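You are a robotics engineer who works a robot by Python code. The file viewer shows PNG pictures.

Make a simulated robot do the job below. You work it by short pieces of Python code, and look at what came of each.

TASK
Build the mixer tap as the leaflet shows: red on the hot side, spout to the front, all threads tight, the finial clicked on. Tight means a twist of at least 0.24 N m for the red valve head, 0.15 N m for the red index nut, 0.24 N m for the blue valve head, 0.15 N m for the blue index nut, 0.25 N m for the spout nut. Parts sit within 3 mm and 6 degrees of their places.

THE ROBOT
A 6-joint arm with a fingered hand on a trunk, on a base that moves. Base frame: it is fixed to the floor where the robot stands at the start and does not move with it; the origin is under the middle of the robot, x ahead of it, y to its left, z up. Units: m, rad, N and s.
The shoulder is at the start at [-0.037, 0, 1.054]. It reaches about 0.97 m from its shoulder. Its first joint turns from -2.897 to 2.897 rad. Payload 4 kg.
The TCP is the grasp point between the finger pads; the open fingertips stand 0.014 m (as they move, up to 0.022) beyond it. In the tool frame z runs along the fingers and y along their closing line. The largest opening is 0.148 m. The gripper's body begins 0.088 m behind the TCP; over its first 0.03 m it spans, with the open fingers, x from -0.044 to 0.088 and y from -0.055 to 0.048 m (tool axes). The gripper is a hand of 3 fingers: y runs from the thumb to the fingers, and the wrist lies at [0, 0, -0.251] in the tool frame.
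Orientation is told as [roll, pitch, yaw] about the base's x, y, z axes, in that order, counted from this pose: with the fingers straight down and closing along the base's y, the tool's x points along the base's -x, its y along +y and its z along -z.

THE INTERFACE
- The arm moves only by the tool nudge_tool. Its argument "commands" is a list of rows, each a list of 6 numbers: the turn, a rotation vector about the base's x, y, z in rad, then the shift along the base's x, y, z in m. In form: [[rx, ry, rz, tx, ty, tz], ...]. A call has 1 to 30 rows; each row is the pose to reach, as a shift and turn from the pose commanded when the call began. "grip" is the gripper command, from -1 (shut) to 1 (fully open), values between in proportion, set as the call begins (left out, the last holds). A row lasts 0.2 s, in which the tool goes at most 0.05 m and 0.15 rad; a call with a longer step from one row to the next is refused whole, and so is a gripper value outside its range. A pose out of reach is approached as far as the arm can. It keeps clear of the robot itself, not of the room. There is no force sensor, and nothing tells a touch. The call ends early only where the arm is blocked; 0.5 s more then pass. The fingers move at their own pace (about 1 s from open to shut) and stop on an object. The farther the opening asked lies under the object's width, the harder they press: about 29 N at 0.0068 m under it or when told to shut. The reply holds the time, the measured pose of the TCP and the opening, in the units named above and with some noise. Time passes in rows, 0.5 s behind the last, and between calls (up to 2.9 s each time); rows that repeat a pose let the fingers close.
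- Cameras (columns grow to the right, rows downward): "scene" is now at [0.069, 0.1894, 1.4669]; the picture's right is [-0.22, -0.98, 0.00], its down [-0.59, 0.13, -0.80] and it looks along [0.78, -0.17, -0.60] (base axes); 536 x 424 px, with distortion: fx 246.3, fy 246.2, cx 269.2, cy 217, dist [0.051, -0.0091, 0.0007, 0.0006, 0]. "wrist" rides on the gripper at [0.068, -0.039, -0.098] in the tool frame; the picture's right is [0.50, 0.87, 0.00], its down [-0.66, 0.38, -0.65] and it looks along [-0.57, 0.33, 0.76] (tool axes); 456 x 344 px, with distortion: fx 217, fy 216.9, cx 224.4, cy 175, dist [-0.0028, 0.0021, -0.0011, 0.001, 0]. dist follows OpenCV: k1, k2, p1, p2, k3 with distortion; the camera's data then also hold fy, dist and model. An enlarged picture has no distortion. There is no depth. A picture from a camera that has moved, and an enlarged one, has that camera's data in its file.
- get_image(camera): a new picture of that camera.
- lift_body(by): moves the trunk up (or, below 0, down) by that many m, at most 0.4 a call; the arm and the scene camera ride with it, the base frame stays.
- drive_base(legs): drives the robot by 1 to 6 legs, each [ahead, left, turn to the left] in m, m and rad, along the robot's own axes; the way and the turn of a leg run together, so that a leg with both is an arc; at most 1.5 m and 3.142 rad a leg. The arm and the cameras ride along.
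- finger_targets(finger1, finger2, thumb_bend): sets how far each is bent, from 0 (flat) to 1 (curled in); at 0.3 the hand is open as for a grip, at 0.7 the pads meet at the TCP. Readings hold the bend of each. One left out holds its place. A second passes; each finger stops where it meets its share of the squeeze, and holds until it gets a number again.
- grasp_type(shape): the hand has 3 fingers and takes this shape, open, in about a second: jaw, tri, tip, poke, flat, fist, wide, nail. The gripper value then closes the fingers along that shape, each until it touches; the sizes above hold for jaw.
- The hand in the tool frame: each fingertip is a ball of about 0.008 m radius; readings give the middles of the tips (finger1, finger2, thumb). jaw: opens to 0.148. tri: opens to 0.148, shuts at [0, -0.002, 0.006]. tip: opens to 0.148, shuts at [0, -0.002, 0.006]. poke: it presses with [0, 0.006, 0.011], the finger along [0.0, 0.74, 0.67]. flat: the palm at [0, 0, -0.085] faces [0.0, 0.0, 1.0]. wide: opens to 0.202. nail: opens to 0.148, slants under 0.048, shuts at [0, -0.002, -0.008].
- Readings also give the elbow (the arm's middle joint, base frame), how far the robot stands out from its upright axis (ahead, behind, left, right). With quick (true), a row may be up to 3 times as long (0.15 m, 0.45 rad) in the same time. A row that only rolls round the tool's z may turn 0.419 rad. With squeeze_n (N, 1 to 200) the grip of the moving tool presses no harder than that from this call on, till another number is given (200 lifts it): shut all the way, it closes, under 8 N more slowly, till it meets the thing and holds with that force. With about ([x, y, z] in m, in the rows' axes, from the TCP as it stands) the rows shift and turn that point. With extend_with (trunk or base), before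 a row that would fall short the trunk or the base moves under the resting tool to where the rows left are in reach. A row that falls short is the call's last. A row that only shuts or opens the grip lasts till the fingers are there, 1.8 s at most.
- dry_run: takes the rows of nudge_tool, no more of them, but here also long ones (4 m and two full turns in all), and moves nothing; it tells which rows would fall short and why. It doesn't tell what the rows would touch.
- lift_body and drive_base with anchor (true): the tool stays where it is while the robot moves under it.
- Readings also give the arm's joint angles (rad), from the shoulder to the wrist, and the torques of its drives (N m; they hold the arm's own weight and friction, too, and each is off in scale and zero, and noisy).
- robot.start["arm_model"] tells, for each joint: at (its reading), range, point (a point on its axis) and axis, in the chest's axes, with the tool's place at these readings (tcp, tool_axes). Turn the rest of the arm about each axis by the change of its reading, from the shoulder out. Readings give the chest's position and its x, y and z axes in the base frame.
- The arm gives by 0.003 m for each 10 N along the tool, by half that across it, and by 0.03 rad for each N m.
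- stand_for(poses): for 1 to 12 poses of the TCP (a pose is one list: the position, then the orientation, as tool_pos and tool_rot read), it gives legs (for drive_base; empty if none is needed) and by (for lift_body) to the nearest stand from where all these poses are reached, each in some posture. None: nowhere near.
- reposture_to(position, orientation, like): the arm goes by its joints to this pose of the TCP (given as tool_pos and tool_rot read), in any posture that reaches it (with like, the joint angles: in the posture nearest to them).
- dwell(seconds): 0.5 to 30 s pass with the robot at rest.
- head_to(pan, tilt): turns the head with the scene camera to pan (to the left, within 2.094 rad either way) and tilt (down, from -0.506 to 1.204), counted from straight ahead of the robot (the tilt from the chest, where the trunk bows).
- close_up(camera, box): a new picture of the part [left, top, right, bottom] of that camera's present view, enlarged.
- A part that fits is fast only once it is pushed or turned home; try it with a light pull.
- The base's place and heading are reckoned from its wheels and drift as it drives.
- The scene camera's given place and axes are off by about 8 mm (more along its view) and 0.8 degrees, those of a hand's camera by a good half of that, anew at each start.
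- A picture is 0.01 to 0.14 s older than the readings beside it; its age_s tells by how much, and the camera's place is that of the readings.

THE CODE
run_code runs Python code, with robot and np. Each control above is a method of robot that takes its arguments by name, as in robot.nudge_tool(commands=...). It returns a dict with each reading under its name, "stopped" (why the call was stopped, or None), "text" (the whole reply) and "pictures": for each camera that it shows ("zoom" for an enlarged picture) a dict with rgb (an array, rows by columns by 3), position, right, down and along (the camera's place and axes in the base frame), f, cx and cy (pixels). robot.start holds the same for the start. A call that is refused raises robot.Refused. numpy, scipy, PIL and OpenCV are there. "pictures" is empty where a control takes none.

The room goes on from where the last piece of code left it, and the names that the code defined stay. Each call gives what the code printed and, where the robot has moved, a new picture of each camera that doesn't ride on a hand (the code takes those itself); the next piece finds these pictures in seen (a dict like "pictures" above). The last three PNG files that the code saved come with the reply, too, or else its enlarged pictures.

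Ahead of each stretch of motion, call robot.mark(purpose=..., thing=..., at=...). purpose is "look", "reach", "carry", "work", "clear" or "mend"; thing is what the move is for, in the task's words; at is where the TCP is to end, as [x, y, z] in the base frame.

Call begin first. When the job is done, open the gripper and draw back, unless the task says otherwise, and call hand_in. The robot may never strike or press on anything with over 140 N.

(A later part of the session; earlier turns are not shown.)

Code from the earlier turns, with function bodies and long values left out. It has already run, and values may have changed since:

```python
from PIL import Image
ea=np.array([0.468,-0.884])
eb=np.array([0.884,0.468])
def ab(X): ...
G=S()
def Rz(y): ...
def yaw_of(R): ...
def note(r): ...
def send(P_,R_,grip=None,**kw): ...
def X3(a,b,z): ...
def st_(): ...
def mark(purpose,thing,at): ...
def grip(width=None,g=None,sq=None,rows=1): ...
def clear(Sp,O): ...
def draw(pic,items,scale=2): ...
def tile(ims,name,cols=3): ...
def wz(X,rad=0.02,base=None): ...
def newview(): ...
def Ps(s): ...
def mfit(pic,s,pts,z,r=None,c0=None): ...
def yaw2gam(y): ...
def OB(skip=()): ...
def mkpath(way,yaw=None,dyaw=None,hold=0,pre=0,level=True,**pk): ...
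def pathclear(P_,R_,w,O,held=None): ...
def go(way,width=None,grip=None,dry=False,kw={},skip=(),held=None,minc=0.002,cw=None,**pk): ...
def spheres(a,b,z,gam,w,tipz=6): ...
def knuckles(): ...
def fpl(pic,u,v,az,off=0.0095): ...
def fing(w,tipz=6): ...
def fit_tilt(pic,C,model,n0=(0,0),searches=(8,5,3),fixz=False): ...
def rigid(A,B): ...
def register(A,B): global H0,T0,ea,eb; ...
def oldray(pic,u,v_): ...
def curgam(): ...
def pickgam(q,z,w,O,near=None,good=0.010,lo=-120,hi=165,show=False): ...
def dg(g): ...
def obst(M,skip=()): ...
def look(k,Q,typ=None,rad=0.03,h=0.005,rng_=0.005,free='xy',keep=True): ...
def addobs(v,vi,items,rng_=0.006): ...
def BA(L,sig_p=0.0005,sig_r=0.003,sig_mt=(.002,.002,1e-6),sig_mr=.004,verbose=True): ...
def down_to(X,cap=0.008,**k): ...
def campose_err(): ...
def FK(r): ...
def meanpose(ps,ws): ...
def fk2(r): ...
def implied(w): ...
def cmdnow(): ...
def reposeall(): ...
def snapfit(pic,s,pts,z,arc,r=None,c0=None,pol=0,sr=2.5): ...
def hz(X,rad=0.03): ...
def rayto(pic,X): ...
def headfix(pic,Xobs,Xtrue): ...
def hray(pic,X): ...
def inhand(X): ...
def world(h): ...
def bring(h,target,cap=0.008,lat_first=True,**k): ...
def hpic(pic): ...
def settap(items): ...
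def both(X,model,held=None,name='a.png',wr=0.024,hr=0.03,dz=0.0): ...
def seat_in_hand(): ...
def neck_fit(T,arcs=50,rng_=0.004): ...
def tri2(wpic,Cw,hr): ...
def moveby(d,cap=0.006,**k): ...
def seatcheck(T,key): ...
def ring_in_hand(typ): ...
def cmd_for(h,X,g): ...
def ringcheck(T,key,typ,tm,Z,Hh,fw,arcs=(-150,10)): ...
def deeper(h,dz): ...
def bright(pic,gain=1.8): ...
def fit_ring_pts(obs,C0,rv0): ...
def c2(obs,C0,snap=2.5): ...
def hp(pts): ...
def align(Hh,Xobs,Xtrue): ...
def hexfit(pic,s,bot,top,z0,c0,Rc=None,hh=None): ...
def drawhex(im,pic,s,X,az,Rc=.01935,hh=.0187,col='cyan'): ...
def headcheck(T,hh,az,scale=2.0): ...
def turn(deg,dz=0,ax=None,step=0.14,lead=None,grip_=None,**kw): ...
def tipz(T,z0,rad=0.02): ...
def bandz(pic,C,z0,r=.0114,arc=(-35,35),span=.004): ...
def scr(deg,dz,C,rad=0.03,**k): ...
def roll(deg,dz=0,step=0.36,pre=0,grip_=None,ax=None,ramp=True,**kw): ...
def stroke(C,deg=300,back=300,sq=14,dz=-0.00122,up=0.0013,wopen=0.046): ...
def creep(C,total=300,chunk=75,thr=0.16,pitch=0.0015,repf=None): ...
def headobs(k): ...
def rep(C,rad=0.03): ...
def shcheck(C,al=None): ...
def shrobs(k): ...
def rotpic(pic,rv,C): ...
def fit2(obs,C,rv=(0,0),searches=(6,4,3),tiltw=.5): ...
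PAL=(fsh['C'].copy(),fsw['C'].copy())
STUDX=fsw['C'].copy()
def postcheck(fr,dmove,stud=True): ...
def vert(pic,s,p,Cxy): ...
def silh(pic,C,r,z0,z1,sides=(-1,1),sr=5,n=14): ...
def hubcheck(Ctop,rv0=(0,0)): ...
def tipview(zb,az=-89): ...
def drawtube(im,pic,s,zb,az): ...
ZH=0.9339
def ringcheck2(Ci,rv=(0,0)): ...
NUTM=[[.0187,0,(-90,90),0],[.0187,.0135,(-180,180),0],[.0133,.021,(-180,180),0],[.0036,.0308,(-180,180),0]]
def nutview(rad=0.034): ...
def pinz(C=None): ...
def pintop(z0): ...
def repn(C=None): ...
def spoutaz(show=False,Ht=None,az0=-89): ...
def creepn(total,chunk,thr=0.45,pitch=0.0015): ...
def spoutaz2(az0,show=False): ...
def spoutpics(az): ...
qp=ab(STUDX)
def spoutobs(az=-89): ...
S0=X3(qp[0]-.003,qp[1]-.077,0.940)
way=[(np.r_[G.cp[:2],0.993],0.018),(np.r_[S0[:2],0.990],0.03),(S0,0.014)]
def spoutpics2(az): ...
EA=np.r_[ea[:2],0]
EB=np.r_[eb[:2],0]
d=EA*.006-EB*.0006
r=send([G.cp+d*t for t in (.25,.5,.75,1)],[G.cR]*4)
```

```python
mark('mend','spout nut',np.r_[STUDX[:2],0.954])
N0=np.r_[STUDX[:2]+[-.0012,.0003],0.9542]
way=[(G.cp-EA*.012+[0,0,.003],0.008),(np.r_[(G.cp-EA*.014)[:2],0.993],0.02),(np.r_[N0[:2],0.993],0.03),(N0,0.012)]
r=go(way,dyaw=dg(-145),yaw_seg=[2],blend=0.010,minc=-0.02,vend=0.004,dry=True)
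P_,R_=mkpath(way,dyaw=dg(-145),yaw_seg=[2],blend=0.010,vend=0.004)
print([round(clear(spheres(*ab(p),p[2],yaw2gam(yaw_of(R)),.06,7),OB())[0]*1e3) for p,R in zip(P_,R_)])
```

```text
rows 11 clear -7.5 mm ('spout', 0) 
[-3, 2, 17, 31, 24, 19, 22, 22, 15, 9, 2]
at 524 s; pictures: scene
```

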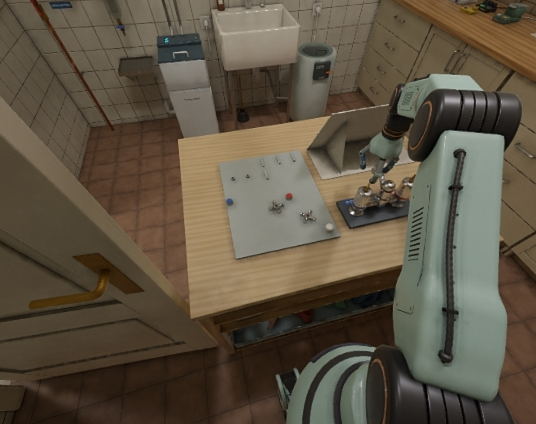

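```python
r=go(way[:3],dyaw=dg(-145),yaw_seg=[2],blend=0.010,minc=-0.02,vend=0.012)
N0=np.r_[G.cp[:2]+(STUDX-cmdnow()[0])[:2]*0.6,0.9545]
r=go([(N0,0.012)],width=0.048,vend=0.004,vstart=0.01,minc=0.001); st_(); print((STUDX-cmdnow()[0])*1e3)
r=grip(g=-1,sq=22); pinz()
AX=G.cp+np.r_[(STUDX-cmdnow()[0])[:2]*0.5,0]
def tipshot():
    u=np.cos(np.radians(-97))*ea[:2]+np.sin(np.radians(-97))*eb[:2]; Xt=np.r_[STUDX[:2]+.1116*u,0.897]
    Ht=align(hpic(hz(Xt+[0,0,.012],0.035)),*PAL)
    return draw(bright(Ht,1.3),[(np.r_[STUDX[:2]+.1116*(np.cos(np.radians(a))*ea[:2]+np.sin(np.radians(a))*eb[:2]),0.8985],[[.011,0,(-100,-20),0],[.011,.011,(-100,-20),0]]) for a in(-84,-89,-94,-99,-104)],1.25)
tipshot().save('b.png')
```

```text
rows 9 clear -7.8 mm ('spout', 0) 
rows 4 clear 2.5 mm ('nut', 3) 
t 527.4 ab [0.3491 0.6077] z 0.9556 err mm [0.1655 0.8292 1.1   ] rot err [-0.0039  0.0022  0.0057] w 0.0469 bend [0.57, 0.57, 0.57] q [0.581, 0.757, 0.0, 1.382, 0.063, 0.927, 2.431] tq [1.2, -20.48, 0.43, -6.18, 0.05, -0.09, -0.01]
[ 0.7219 -0.5536 -5.4668]
gam -145 q7 2.431 bottom(hand) 0.9400 tcp z 0.9554 zerr 0.9 tq2 -21.0 tq7 -0.03 yawerr 0.0047 w 0.0299
at 528 s; pictures: scene, b.png
```

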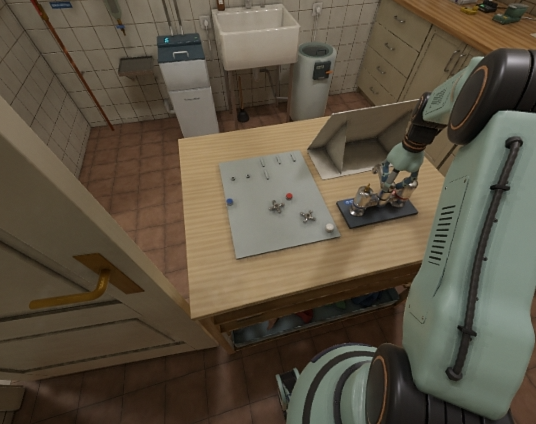

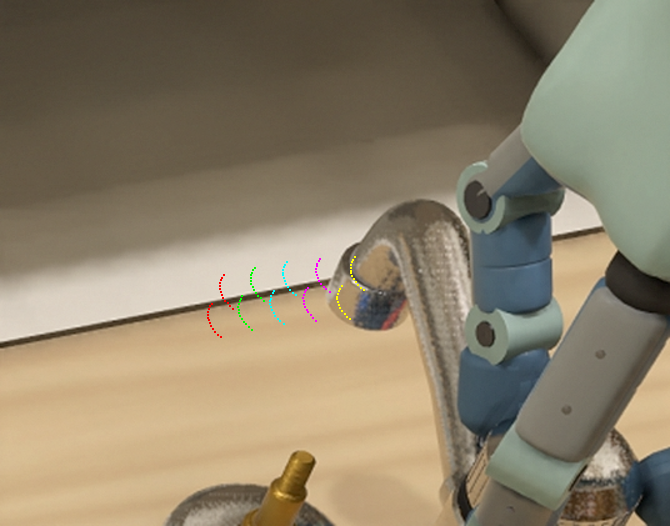

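```python
ims=[]
for k in range(3):
    r=roll(15,dz=0,ax=AX,step=0.1,ramp=False); pinz(); ims.append(tipshot())
    if abs(r['tool_pos'][2]-G.cp[2])>0.003: break
W_=Image.new('RGB',(670*3,526))
for i,im_ in enumerate(ims): W_.paste(im_,(670*i,0))
W_.save('b.png')
```

```text
gam -130 q7 2.182 bottom(hand) 0.9402 tcp z 0.9564 zerr 1.9 tq2 -22.1 tq7 -0.33 yawerr -0.0121 w 0.0299
gam -115 q7 1.911 bottom(hand) 0.9398 tcp z 0.9539 zerr -0.6 tq2 -21.1 tq7 -0.08 yawerr 0.0031 w 0.0304
gam -100 q7 1.653 bottom(hand) 0.9394 tcp z 0.9539 zerr -0.6 tq2 -21.7 tq7 -0.01 yawerr 0.0013 w 0.0304
at 531 s; pictures: scene
```

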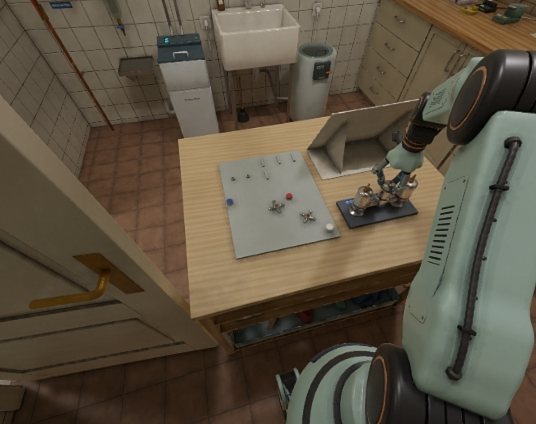

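```python
W_=Image.new('RGB',(500*3,400))
for i,im_ in enumerate(ims): W_.paste(im_.crop((120,100,620,500)),(500*i,0))
W_.save('a.png')
spoutpics(-95)
```

```text
at 531 s; pictures: a.png, b.png
```

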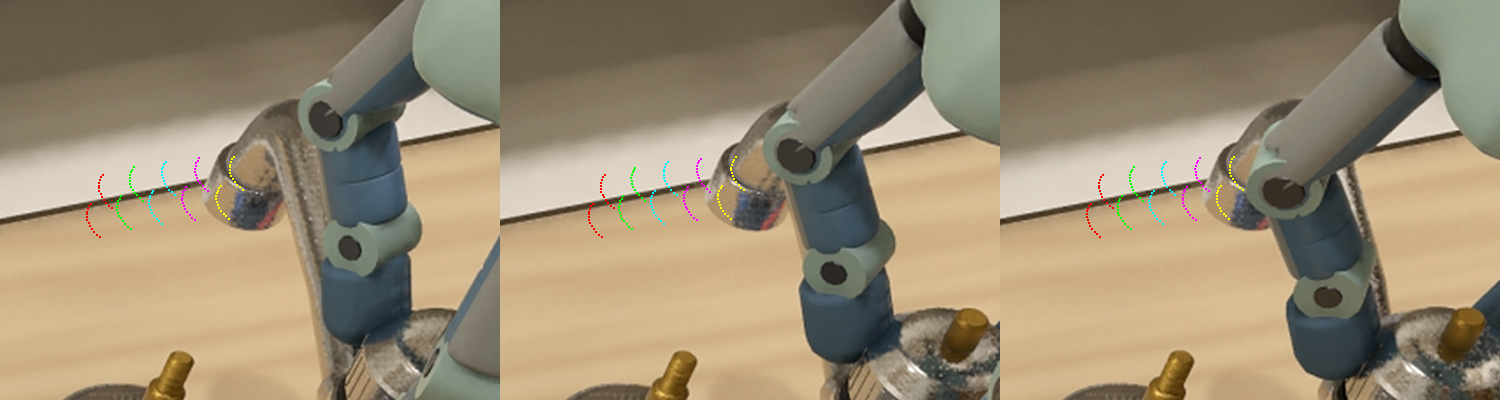

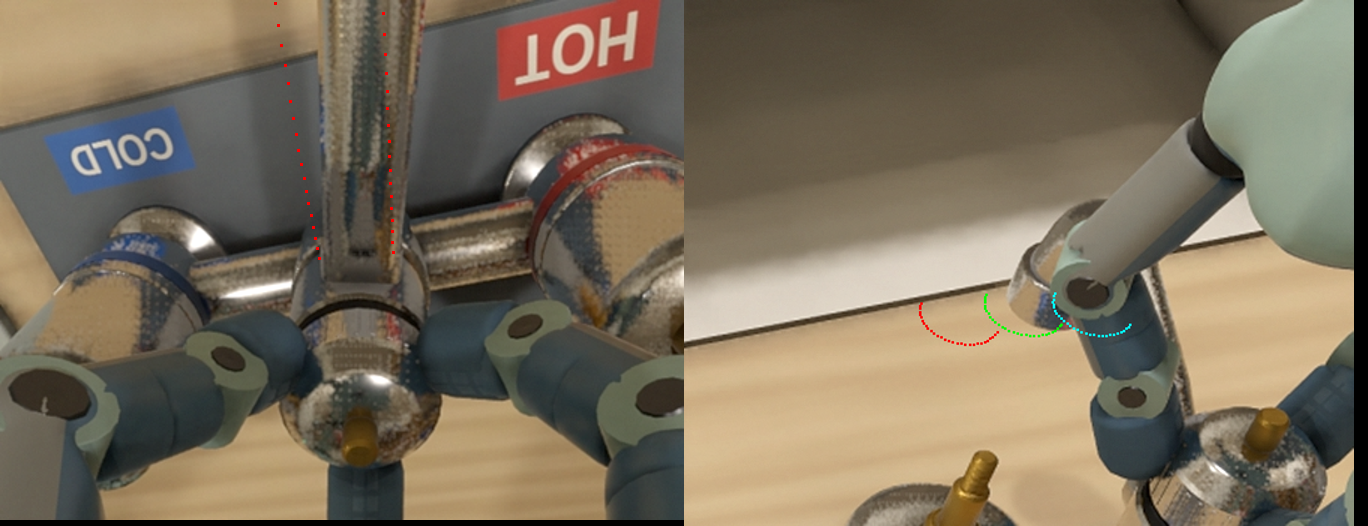

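```python
ims=[]
for k in range(2):
    r=roll(35,dz=0.00015,ax=AX,step=0.15,ramp=False); pinz(); ims.append(tipshot())
W_=Image.new('RGB',(500*3,400))
for i,im_ in enumerate(ims): W_.paste(im_.crop((120,100,620,500)),(500*i,0))
W_.save('a.png')
```

```text
gam -65 q7 1.044 bottom(hand) 0.9398 tcp z 0.9542 zerr -0.4 tq2 -20.6 tq7 0.02 yawerr -0.0006 w 0.0312
gam -30 q7 0.433 bottom(hand) 0.9393 tcp z 0.9542 zerr -0.6 tq2 -20.3 tq7 -0.06 yawerr 0.0006 w 0.0318
at 534 s; pictures: scene, a.png
```

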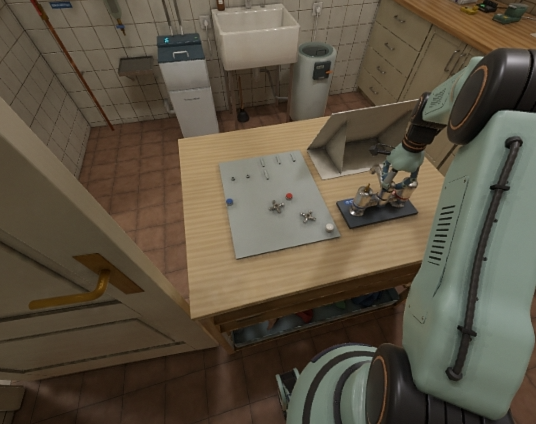

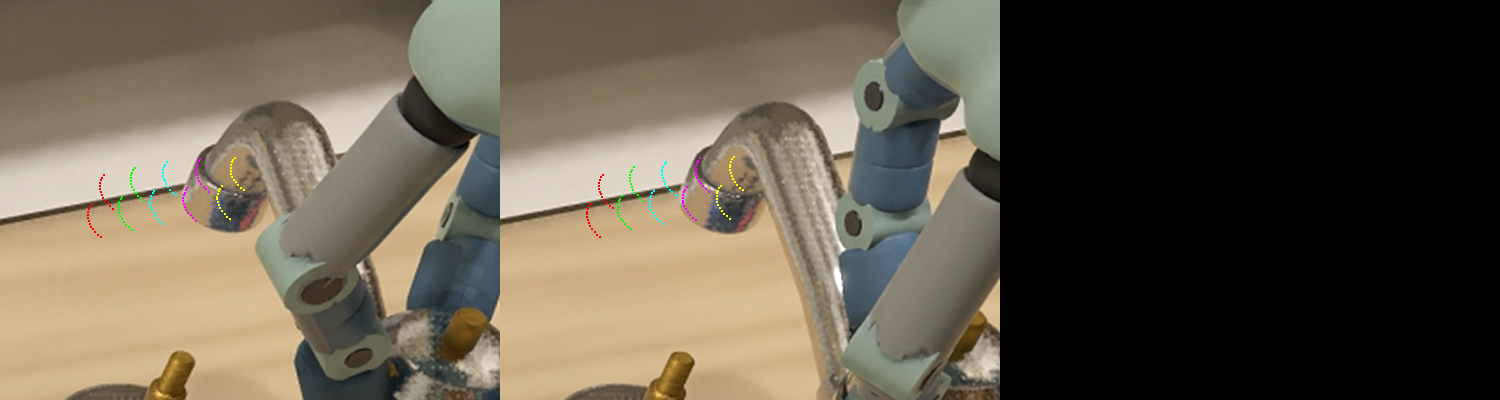

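```python
az=-98.3
G.extra=[o for o in G.extra if o[0] not in('spout','nut')]+spoutobs(az)
def pushpose(az,gap):
    u=np.array([np.cos(np.radians(az)),np.sin(np.radians(az))]); n=np.array([-u[1],u[0]])
    return X3(*(qp+u*.088+n*(.033-.0175-gap)),0.9415)+[-.001,.0008,0]
S0=pushpose(az,.005)
mark('mend','spout',pushpose(-72.5,0))
r=grip(width=0.05)
way=[(np.r_[G.cp[:2],0.993],0.018),(np.r_[S0[:2],0.990],0.03),(S0,0.014)]
r=go(way,dyaw=dg(az-30),yaw_seg=[0,1],blend=0.012,minc=0.0,vend=0.004,dry=True)
P_,R_=mkpath(way,dyaw=dg(az-30),yaw_seg=[0,1],blend=0.012,vend=0.004)
print([round(clear(spheres(*ab(p),p[2],yaw2gam(yaw_of(R)),.05,7),OB())[0]*1e3) for p,R in zip(P_,R_)])
print([round(clear(spheres(*ab(pushpose(a,0)),0.9415,a-30,.05,7),[o for o in OB() if o[0]!='spout'])[0]*1e3) for a in(-90,-80,-72)])
```

```text
rows 18 clear 2.2 mm ('spout', 0) 
[4, 5, 8, 14, 19, 18, 11, 7, 6, 10, 18, 26, 32, 30, 20, 10, 5, 5]
[30, 20, 13]
at 535 s; pictures: scene
```

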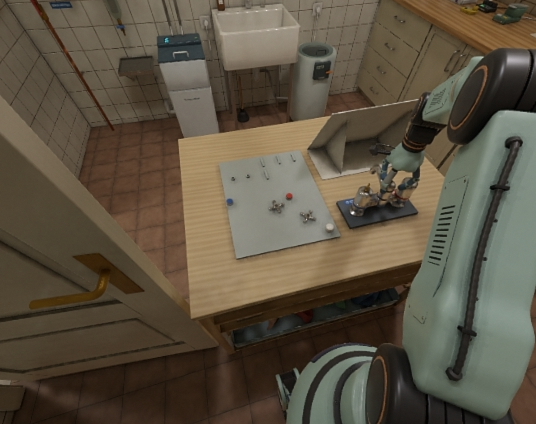

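```python
r=go(way,dyaw=dg(az-30),yaw_seg=[0,1],blend=0.012,minc=0.0,vend=0.004); st_()
def swing(a0,a1,gap0=0.0,n=None):
    n=n or max(2,int(abs(a1-a0)/2.2)); R0_=G.cR.copy(); P_=[];R_=[]
    for i in range(1,n+1):
        t=i/n; a=a0+(a1-a0)*t; P_.append(pushpose(a,gap0*max(0,1-2.5*t))); R_.append(Rz(np.radians(a-a0))@R0_)
    return send(P_,R_)
def tipshot(azs=(-68,-73,-78,-83,-88),c=-80):
    u=np.cos(np.radians(c))*ea[:2]+np.sin(np.radians(c))*eb[:2]; Xt=np.r_[STUDX[:2]+.1116*u,0.897]
    Ht=align(hpic(hz(Xt+[0,0,.012],0.035)),*PAL)
    return draw(bright(Ht,1.3),[(np.r_[STUDX[:2]+.1116*(np.cos(np.radians(a))*ea[:2]+np.sin(np.radians(a))*eb[:2]),0.8975],[[.011,0,(-100,-20),0],[.011,.011,(-100,-20),0]]) for a in azs],1.25)
r=swing(az,-78,gap0=.005); st_(); print(r['fingertips'])
def spoutpics2(az,**k):
    u=np.cos(np.radians(az))*ea[:2]+np.sin(np.radians(az))*eb[:2]
    Zs=wz(np.r_[STUDX[:2]+u*.06,ZH-.005],0.06)
    a=drawtube(draw(bright(Zs,1.3),[(np.r_[STUDX[:2],0.9378],NUTM[1:]),(np.r_[STUDX[:2]+u*.1116,0.8985],[[.011,0,(-90,90),0]])],1.6),Zs,1.6,ZH-.035,az)
    tile([a,tipshot(**k)],'b.png')
spoutpics2(-78)
```

```text
rows 18 clear 2.2 mm ('spout', 0) 
t 539.3 ab [0.3477 0.5197] z 0.9401 err mm [ 0.762   0.2097 -1.4   ] rot err [-0.0024 -0.0045  0.0052] w 0.0511 bend [0.56, 0.56, 0.56] q [0.51, 1.011, 0.0, 0.908, 0.049, 1.152, 2.229] tq [1.27, -24.22, -0.14, -6.61, 0.08, -0.09, -0.04]
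t 541.6 ab [0.3836 0.5258] z 0.9427 err mm [1.2091 0.3201 1.2   ] rot err [-0.      0.     -0.0021] w 0.0504 bend [0.57, 0.56, 0.56] q [0.466, 0.923, 0.0, 1.077, 0.044, 1.063, 1.923] tq [1.29, -22.13, 0.12, -6.92, 0.16, 0.16, 0.04]
[[0.0276, 0.0157, 0.006], [-0.0291, 0.0163, 0.0063], [-0.0001, -0.033, 0.0059]]
at 542 s; pictures: scene, b.png
```

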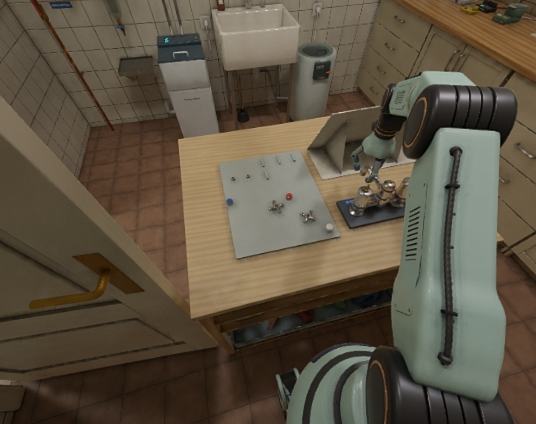

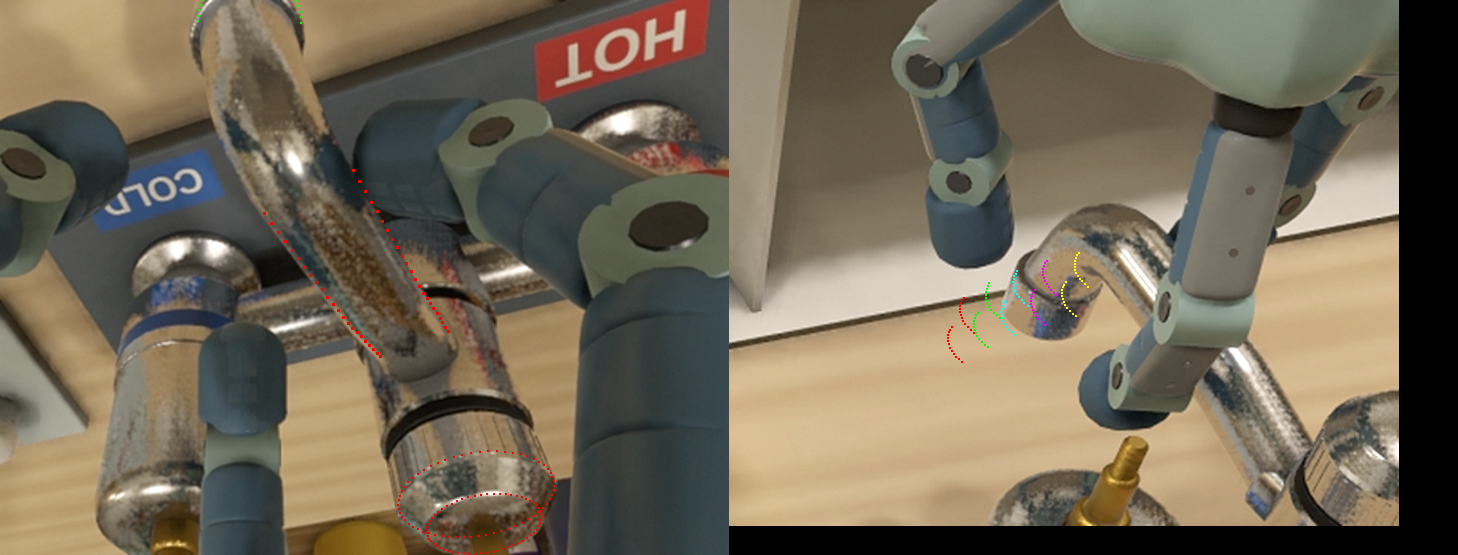

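```python
r=swing(-78,-73,n=3); st_(); spoutpics2(-73)
G.extra=[o for o in G.extra if o[0] not in('spout','nut')]+spoutobs(-73)
mark('work','spout nut',np.r_[STUDX[:2],0.954])
nn=np.r_[-np.sin(np.radians(-73))*ea[:2]+np.cos(np.radians(-73))*eb[:2],0]
N0=np.r_[STUDX[:2]+[-.0010,0.0],0.9542]
way=[(G.cp-nn*.005+[0,0,.002],0.004),(np.r_[(G.cp-nn*.005)[:2],0.993],0.02),(np.r_[N0[:2],0.993],0.03),(N0,0.012)]
P_,R_=mkpath(way,dyaw=dg(0),yaw_seg=[2,3],blend=0.010,vend=0.004)
print([round(clear(spheres(*ab(p),p[2],yaw2gam(yaw_of(R)),.05,7),OB())[0]*1e3) for p,R in zip(P_,R_)])
```

```text
t 542.5 ab [0.3919 0.5297] z 0.9423 err mm [ 2.3453 -0.4399  0.8   ] rot err [0.0012 0.0007 0.0027] w 0.0505 bend [0.57, 0.56, 0.56] q [0.457, 0.902, 0.0, 1.119, 0.042, 1.04, 1.84] tq [0.95, -22.44, 0.19, -6.23, 0.12, 0.19, -0.03]
[4, 6, 19, 32, 35, 28, 20, 12, 8, 8, 11, 16, 20, 17, 11, 6, 4, 4, 3]
at 543 s; pictures: scene, b.png
```

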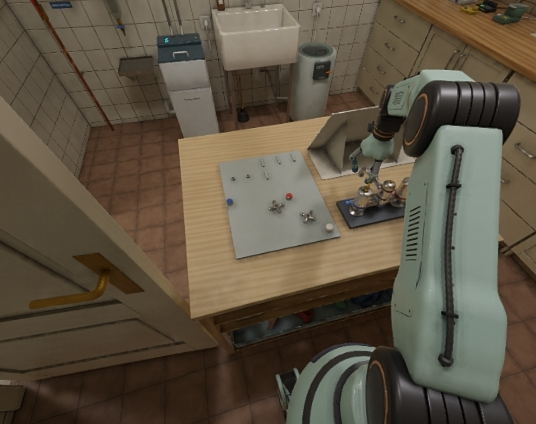

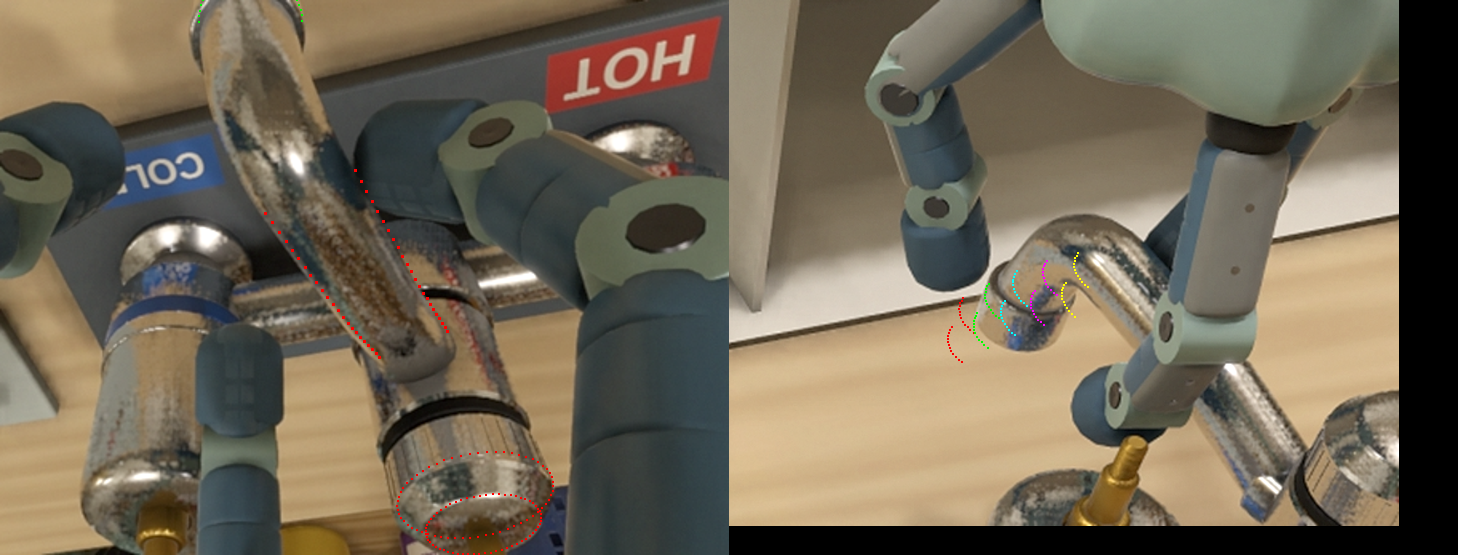

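```python
r=go(way,dyaw=dg(0),yaw_seg=[2,3],blend=0.010,vend=0.004,minc=-0.01); st_(); print((STUDX-cmdnow()[0])*1e3)
r=grip(g=-1,sq=18); pinz()
AX=G.cp+np.r_[(STUDX-cmdnow()[0])[:2]*0.5,0]
AZS=(-74,-79,-84,-89,-94); ims=[tipshot(AZS)]
for c in (50,20):
    r=roll(-c,dz=-.0015*c/360,ax=AX,step=0.22,ramp=False); pinz(); ims.append(tipshot(AZS))
W_=Image.new('RGB',(500*3,400))
for i,im_ in enumerate(ims): W_.paste(im_.crop((120,100,620,500)),(500*i,0))
W_.save('a.png')
```

```text
rows 19 clear 1.6 mm ('spout', 18) 
t 546.8 ab [0.3508 0.6063] z 0.9545 err mm [-0.5588 -0.5929  0.3   ] rot err [ 0.0039 -0.0051  0.003 ] w 0.0505 bend [0.56, 0.56, 0.56] q [0.576, 0.761, 0.0, 1.377, 0.056, 0.934, -0.087] tq [1.48, -20.19, 0.13, -6.73, 0.04, 0.14, -0.03]
[ 0.6686  0.9031 -4.8341]
gam 0 q7 -0.087 bottom(hand) 0.9401 tcp z 0.9552 zerr 1.0 tq2 -21.0 tq7 -0.06 yawerr 0.0030 w 0.0311
gam -50 q7 0.785 bottom(hand) 0.9390 tcp z 0.9548 zerr 0.8 tq2 -20.6 tq7 -0.02 yawerr -0.0034 w 0.0311
gam -70 q7 1.127 bottom(hand) 0.9384 tcp z 0.9534 zerr -0.5 tq2 -21.0 tq7 0.09 yawerr 0.0007 w 0.0309
at 550 s; pictures: scene, a.png
```

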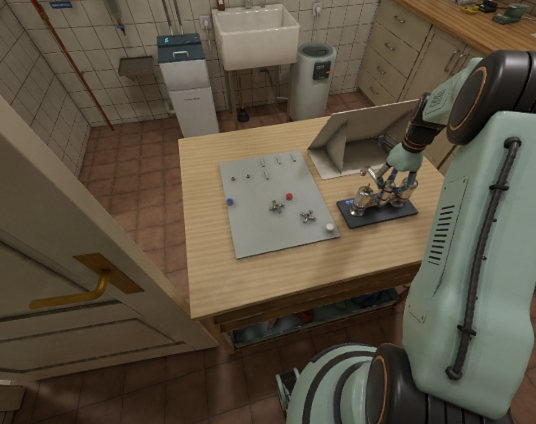

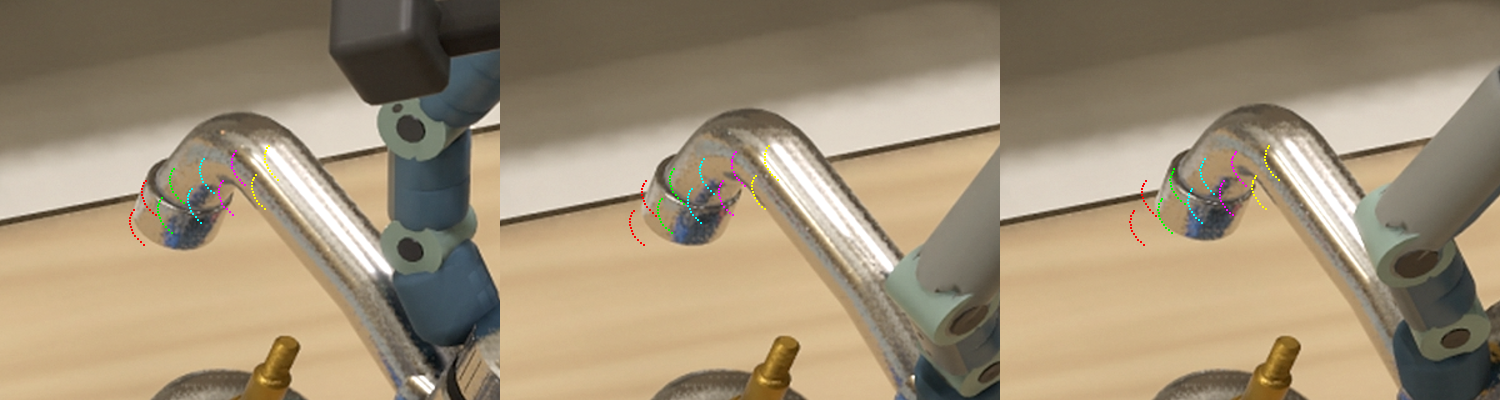

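```python
ims=[]
for c in (12,12):
    r=roll(-c,dz=-.00005,ax=AX,step=0.12,ramp=False); pinz(); ims.append(tipshot(AZS))
    if r['joint torques'][6]>0.17: break
W_=Image.new('RGB',(500*3,400))
for i,im_ in enumerate(ims): W_.paste(im_.crop((120,100,620,500)),(500*i,0))
W_.save('a.png')
```

```text
gam -82 q7 1.330 bottom(hand) 0.9387 tcp z 0.9533 zerr -0.6 tq2 -20.4 tq7 0.12 yawerr 0.0041 w 0.0309
gam -94 q7 1.543 bottom(hand) 0.9389 tcp z 0.9534 zerr -0.4 tq2 -22.3 tq7 0.09 yawerr 0.0056 w 0.0307
at 552 s; pictures: scene, a.png
```

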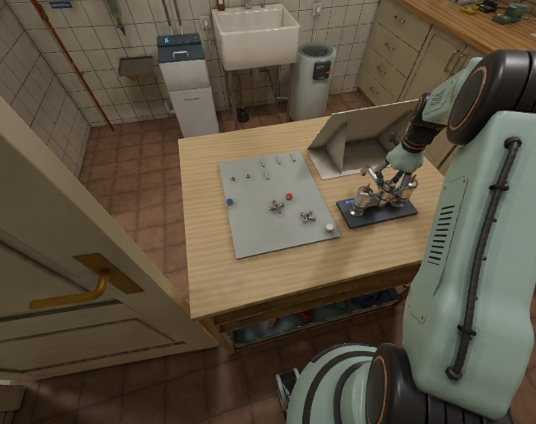

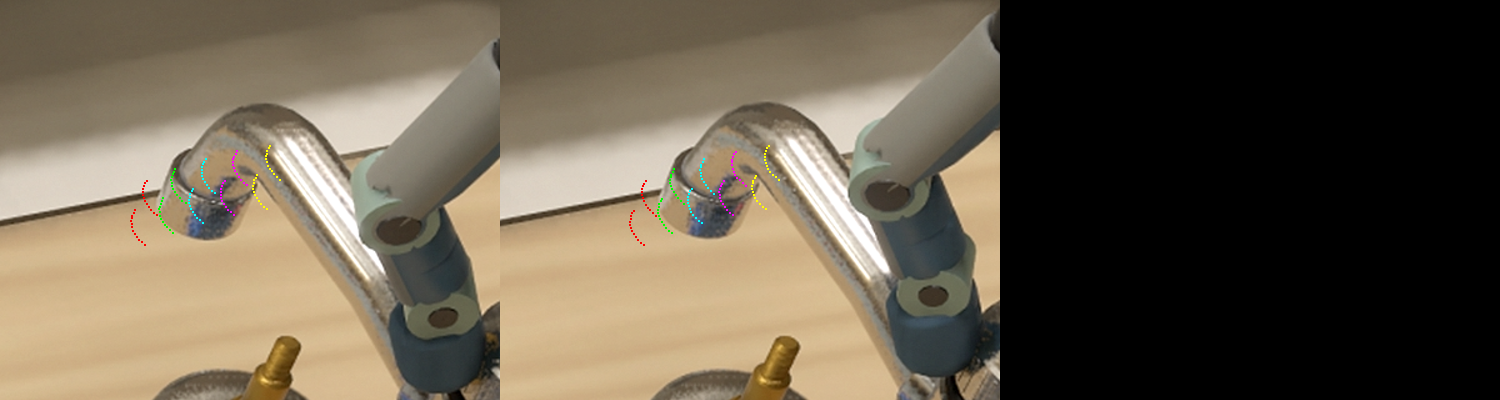

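```python
az=-79.3
G.extra=[o for o in G.extra if o[0] not in('spout','nut')]+spoutobs(az)
def pushpose(az,gap):
    u=np.array([np.cos(np.radians(az)),np.sin(np.radians(az))]); n=np.array([-u[1],u[0]])
    return X3(*(qp+u*.088-n*(.033-.0175-gap)),0.9415)+[-.001,.0003,0]
S0=pushpose(az,.005)
mark('mend','spout',pushpose(-90,0))
r=grip(width=0.05)
way=[(np.r_[G.cp[:2],0.993],0.018),(np.r_[S0[:2],0.990],0.03),(S0,0.014)]
P_,R_=mkpath(way,dyaw=dg(az+30),yaw_seg=[1],blend=0.012,vend=0.004)
cl=[round(clear(spheres(*ab(p),p[2],yaw2gam(yaw_of(R)),.05,7),OB())[0]*1e3) for p,R in zip(P_,R_)]; print(cl)
r=go(way,dyaw=dg(az+30),yaw_seg=[1],blend=0.012,minc=0.0,vend=0.004); st_()
r=swing(az,-86,gap0=.005,n=5); st_(); print(r['fingertips'])
spoutpics2(-86,azs=AZS)
```

```text
[7, 17, 15, 7, 8, 19, 31, 31, 21, 9, 3, 3]
rows 12 clear 2.4 mm ('spout', 10) 
t 556.1 ab [0.3565 0.5208] z 0.9423 err mm [1.8709 0.816  0.8   ] rot err [ 0.0017 -0.0051  0.0004] w 0.0486 bend [0.57, 0.56, 0.57] q [0.499, 0.99, 0.0, 0.946, 0.042, 1.133, 0.867] tq [1.42, -23.78, -0.22, -6.72, 0.13, -0.02, -0.01]
t 557.6 ab [0.3439 0.5208] z 0.9425 err mm [ 3.5974 -1.3906  1.    ] rot err [-0.0014 -0.0033  0.0034] w 0.0511 bend [0.57, 0.56, 0.56] q [0.517, 1.018, 0.0, 0.892, 0.049, 1.159, 0.962] tq [3.64, -24.21, 0.09, -8.2, -0.69, -1.12, 0.03]
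[[0.0274, 0.0155, 0.0057], [-0.029, 0.0168, 0.0062], [0.0005, -0.0361, 0.0072]]
at 558 s; pictures: scene, b.png
```

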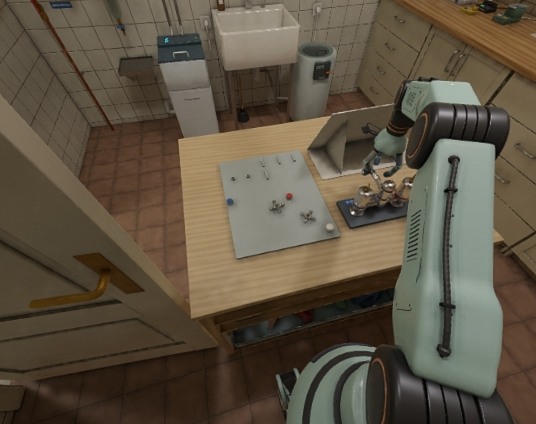

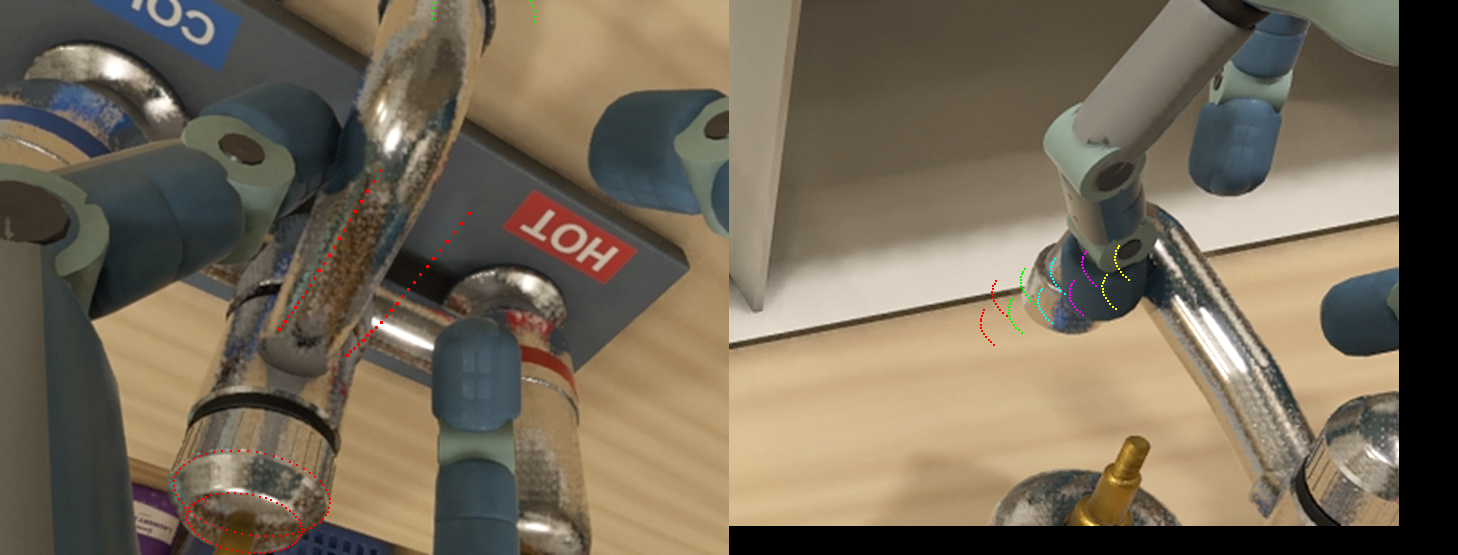

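```python
i0=tipshot(AZS)
r=note(robot.dwell(seconds=1.0)); st_(); print(r['fingertips'])
i1=tipshot(AZS)
tile([i0.crop((200,150,520,420)).resize((800,675),Image.BICUBIC),i1.crop((200,150,520,420)).resize((800,675),Image.BICUBIC)],'a.png')
```

```text
t 558.6 ab [0.3433 0.5198] z 0.9408 err mm [ 2.3974 -1.2906 -0.7   ] rot err [-0.0003 -0.005   0.0034] w 0.0507 bend [0.57, 0.56, 0.56] q [0.517, 1.018, 0.0, 0.894, 0.049, 1.159, 0.962] tq [4.94, -25.32, 0.34, -8.8, -1.0, -1.23, 0.02]
[[0.0274, 0.0155, 0.0057], [-0.029, 0.0168, 0.0062], [-0.0008, -0.0342, 0.0067]]
at 559 s; pictures: scene, a.png
```

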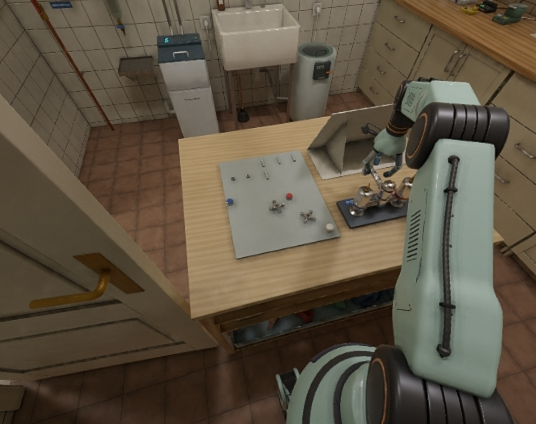

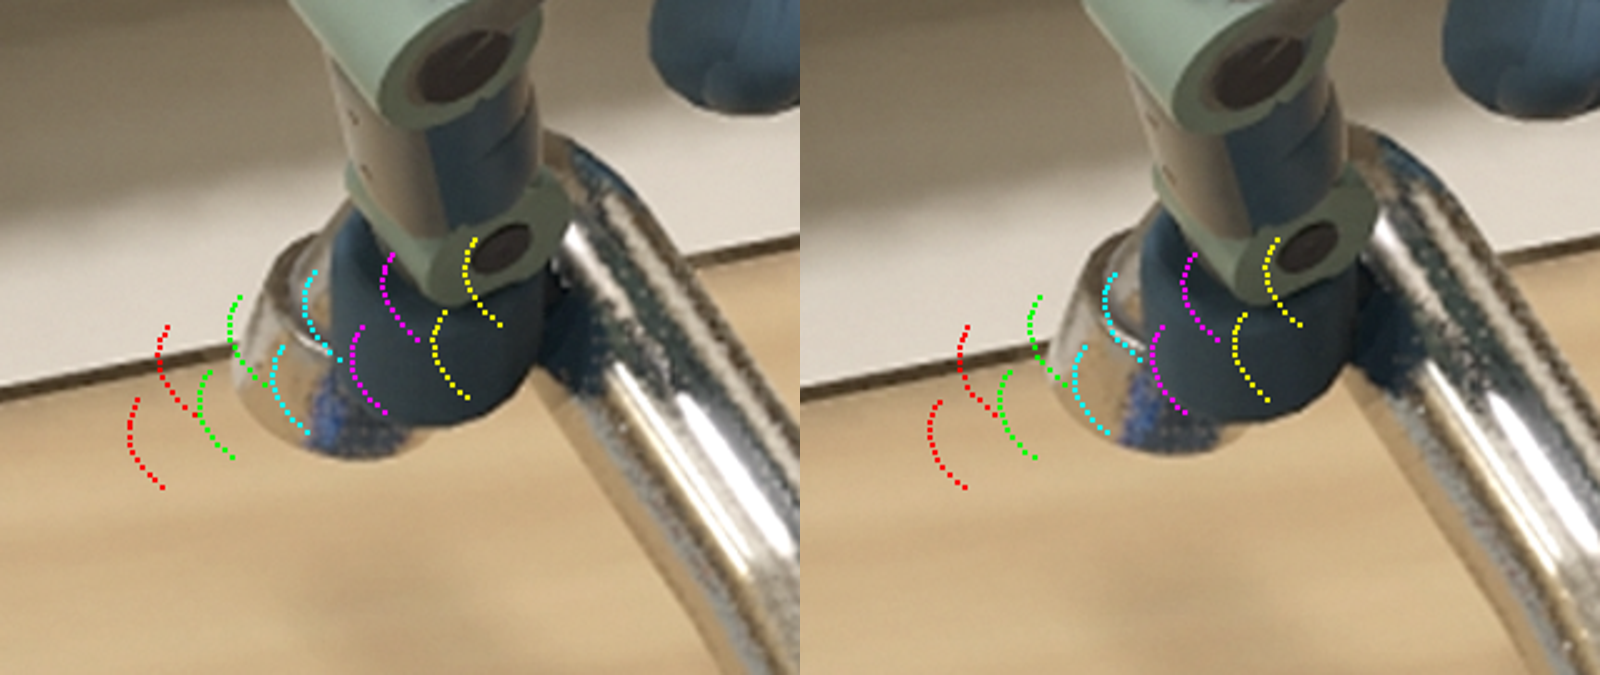

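```python
def fpush(): 
    t=G.last['joint torques']; return np.hypot(t[4]-.08,t[5]+.02)/.257
r=swing(-86,-89,n=4); st_(); print(r['fingertips'],'F',fpush())
i2=tipshot(AZS)
tile([i1.crop((200,150,520,420)).resize((800,675),Image.BICUBIC),i2.crop((200,150,520,420)).resize((800,675),Image.BICUBIC)],'a.png')
```

```text
t 559.8 ab [0.3408 0.5199] z 0.94 err mm [ 3.0113 -3.4434 -1.5   ] rot err [ 0.0039 -0.0047  0.0027] w 0.05 bend [0.57, 0.56, 0.56] q [0.52, 1.023, 0.0, 0.881, 0.045, 1.166, 1.012] tq [6.67, -24.67, 0.25, -9.37, -1.43, -1.69, 0.01]
[[0.0274, 0.0155, 0.0057], [-0.029, 0.0168, 0.0062], [-0.0008, -0.0342, 0.0067]] F 8.760482416704368
at 560 s; pictures: scene, a.png
```

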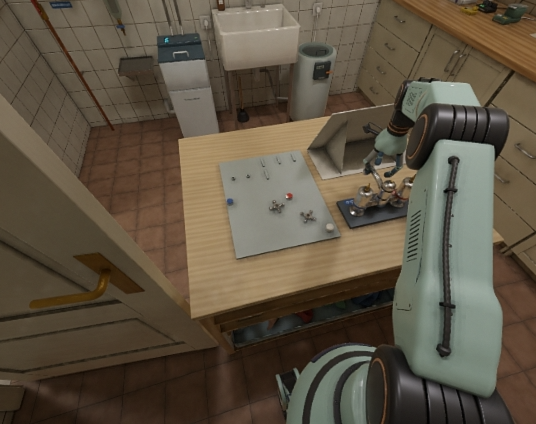

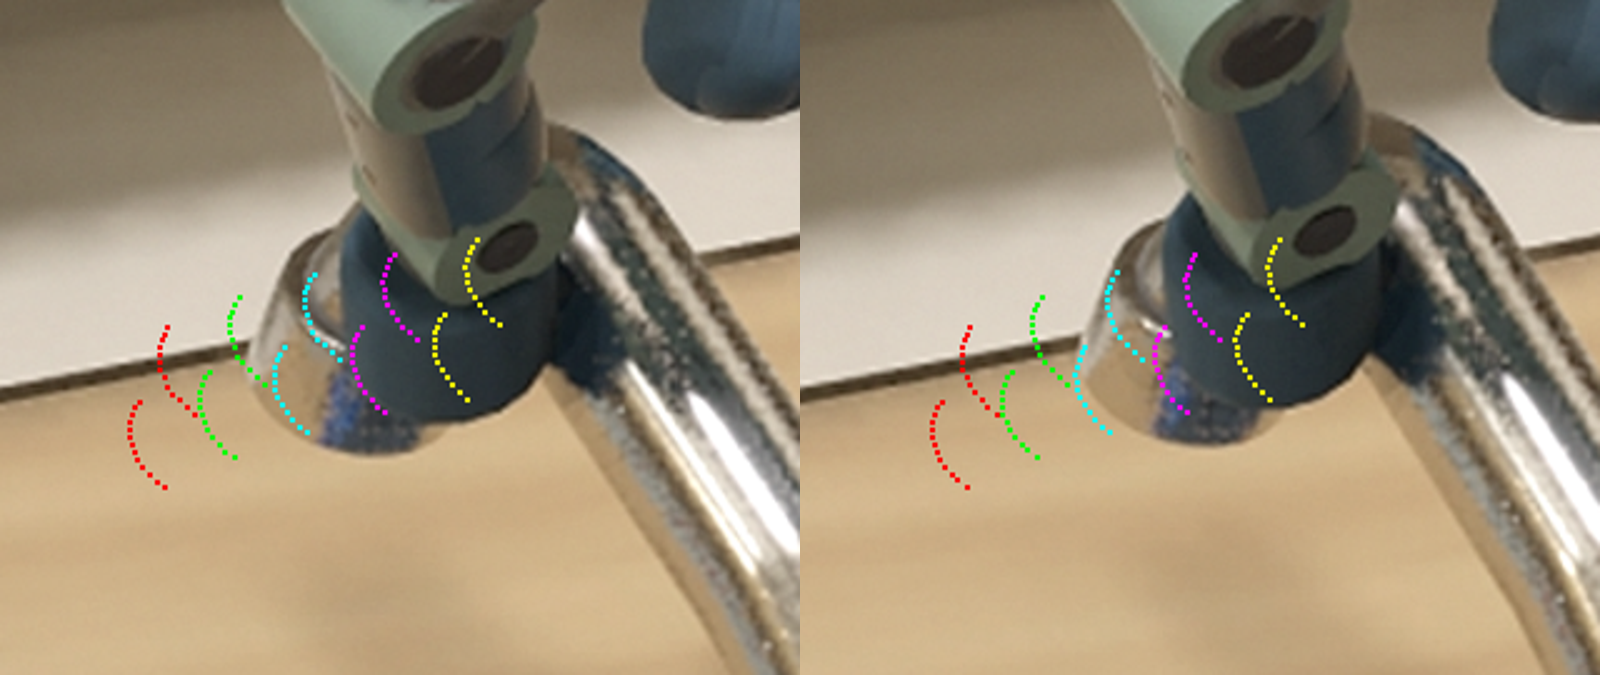

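```python
r=note(robot.dwell(seconds=2.0)); st_(); print(r['fingertips'],'F',fpush())
i3=tipshot(AZS)
tile([i2.crop((200,150,520,420)).resize((800,675),Image.BICUBIC),i3.crop((200,150,520,420)).resize((800,675),Image.BICUBIC)],'a.png')
```

```text
t 561.8 ab [0.3409 0.5199] z 0.9399 err mm [ 3.0113 -3.5434 -1.6   ] rot err [ 0.0006 -0.0031  0.0027] w 0.0486 bend [0.57, 0.56, 0.57] q [0.52, 1.025, 0.0, 0.881, 0.045, 1.166, 1.014] tq [6.55, -25.11, 0.03, -9.28, -1.63, -1.53, 0.03]
[[0.0274, 0.0155, 0.0057], [-0.029, 0.0168, 0.0062], [0.0003, -0.0325, 0.0055]] F 8.87654309432078
at 562 s; pictures: scene, a.png
```

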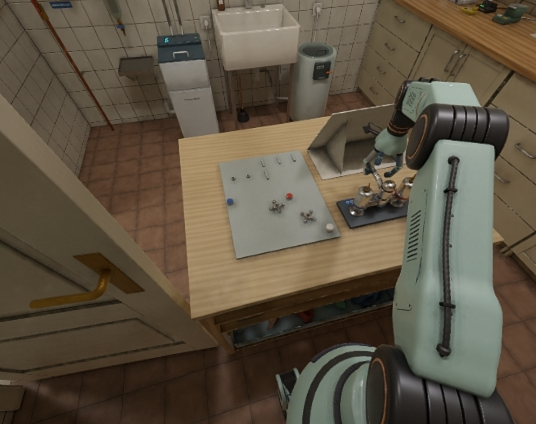

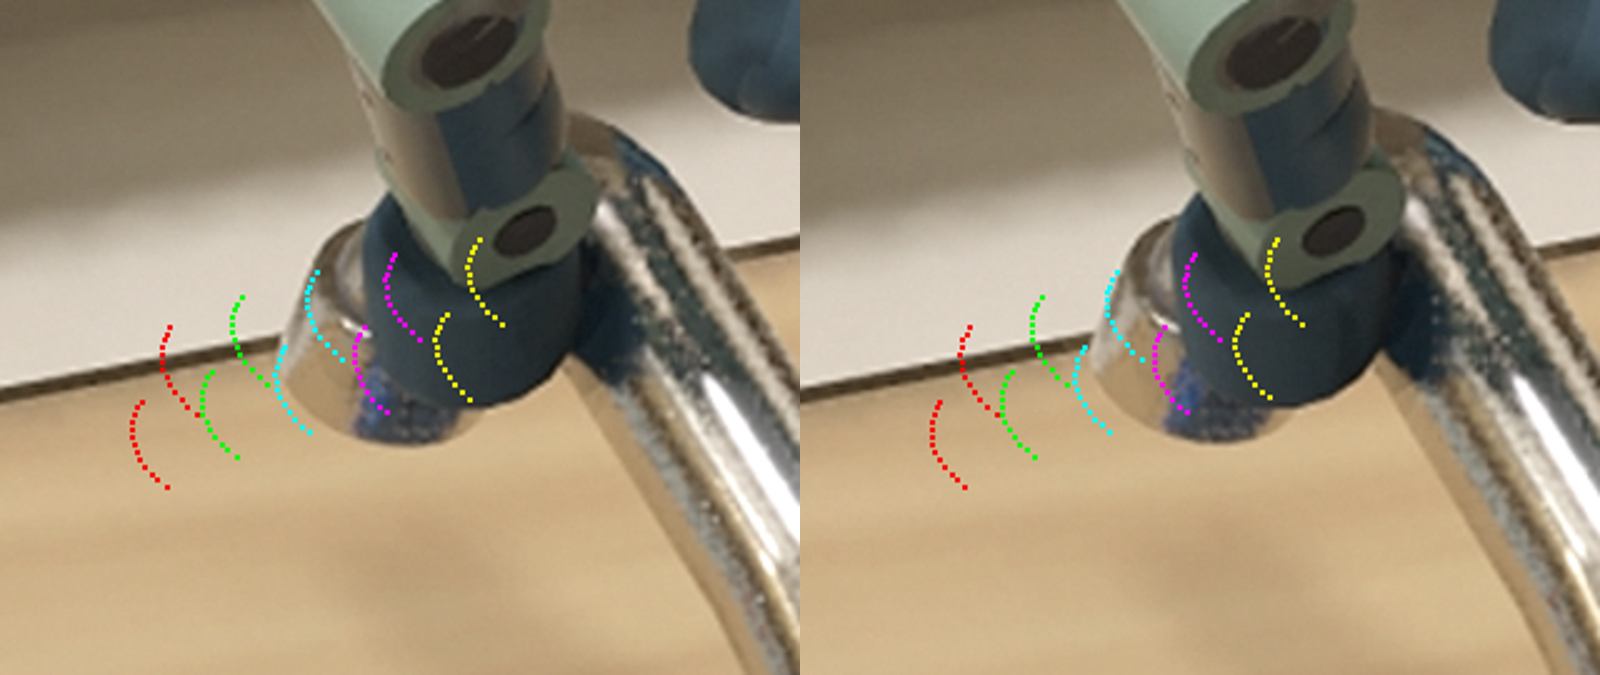

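```python
r=swing(-89,-91.5,n=6); st_(); print(r['fingertips'],'F',fpush())
i4=tipshot(AZS)
tile([i3.crop((200,150,520,420)).resize((800,675),Image.BICUBIC),i4.crop((200,150,520,420)).resize((800,675),Image.BICUBIC)],'a.png')
```

```text
t 563.3 ab [0.3374 0.5214] z 0.9408 err mm [ 3.8639 -3.4352 -0.7   ] rot err [-0.0076 -0.0028  0.0034] w 0.05 bend [0.57, 0.56, 0.56] q [0.527, 1.031, 0.0, 0.864, 0.054, 1.175, 1.044] tq [6.76, -25.3, -0.03, -10.21, -1.8, -1.83, 0.09]
[[0.0274, 0.0155, 0.0057], [-0.029, 0.0168, 0.0062], [0.0005, -0.0333, 0.0066]] F 10.154449294123541
at 563 s; pictures: scene, a.png
```

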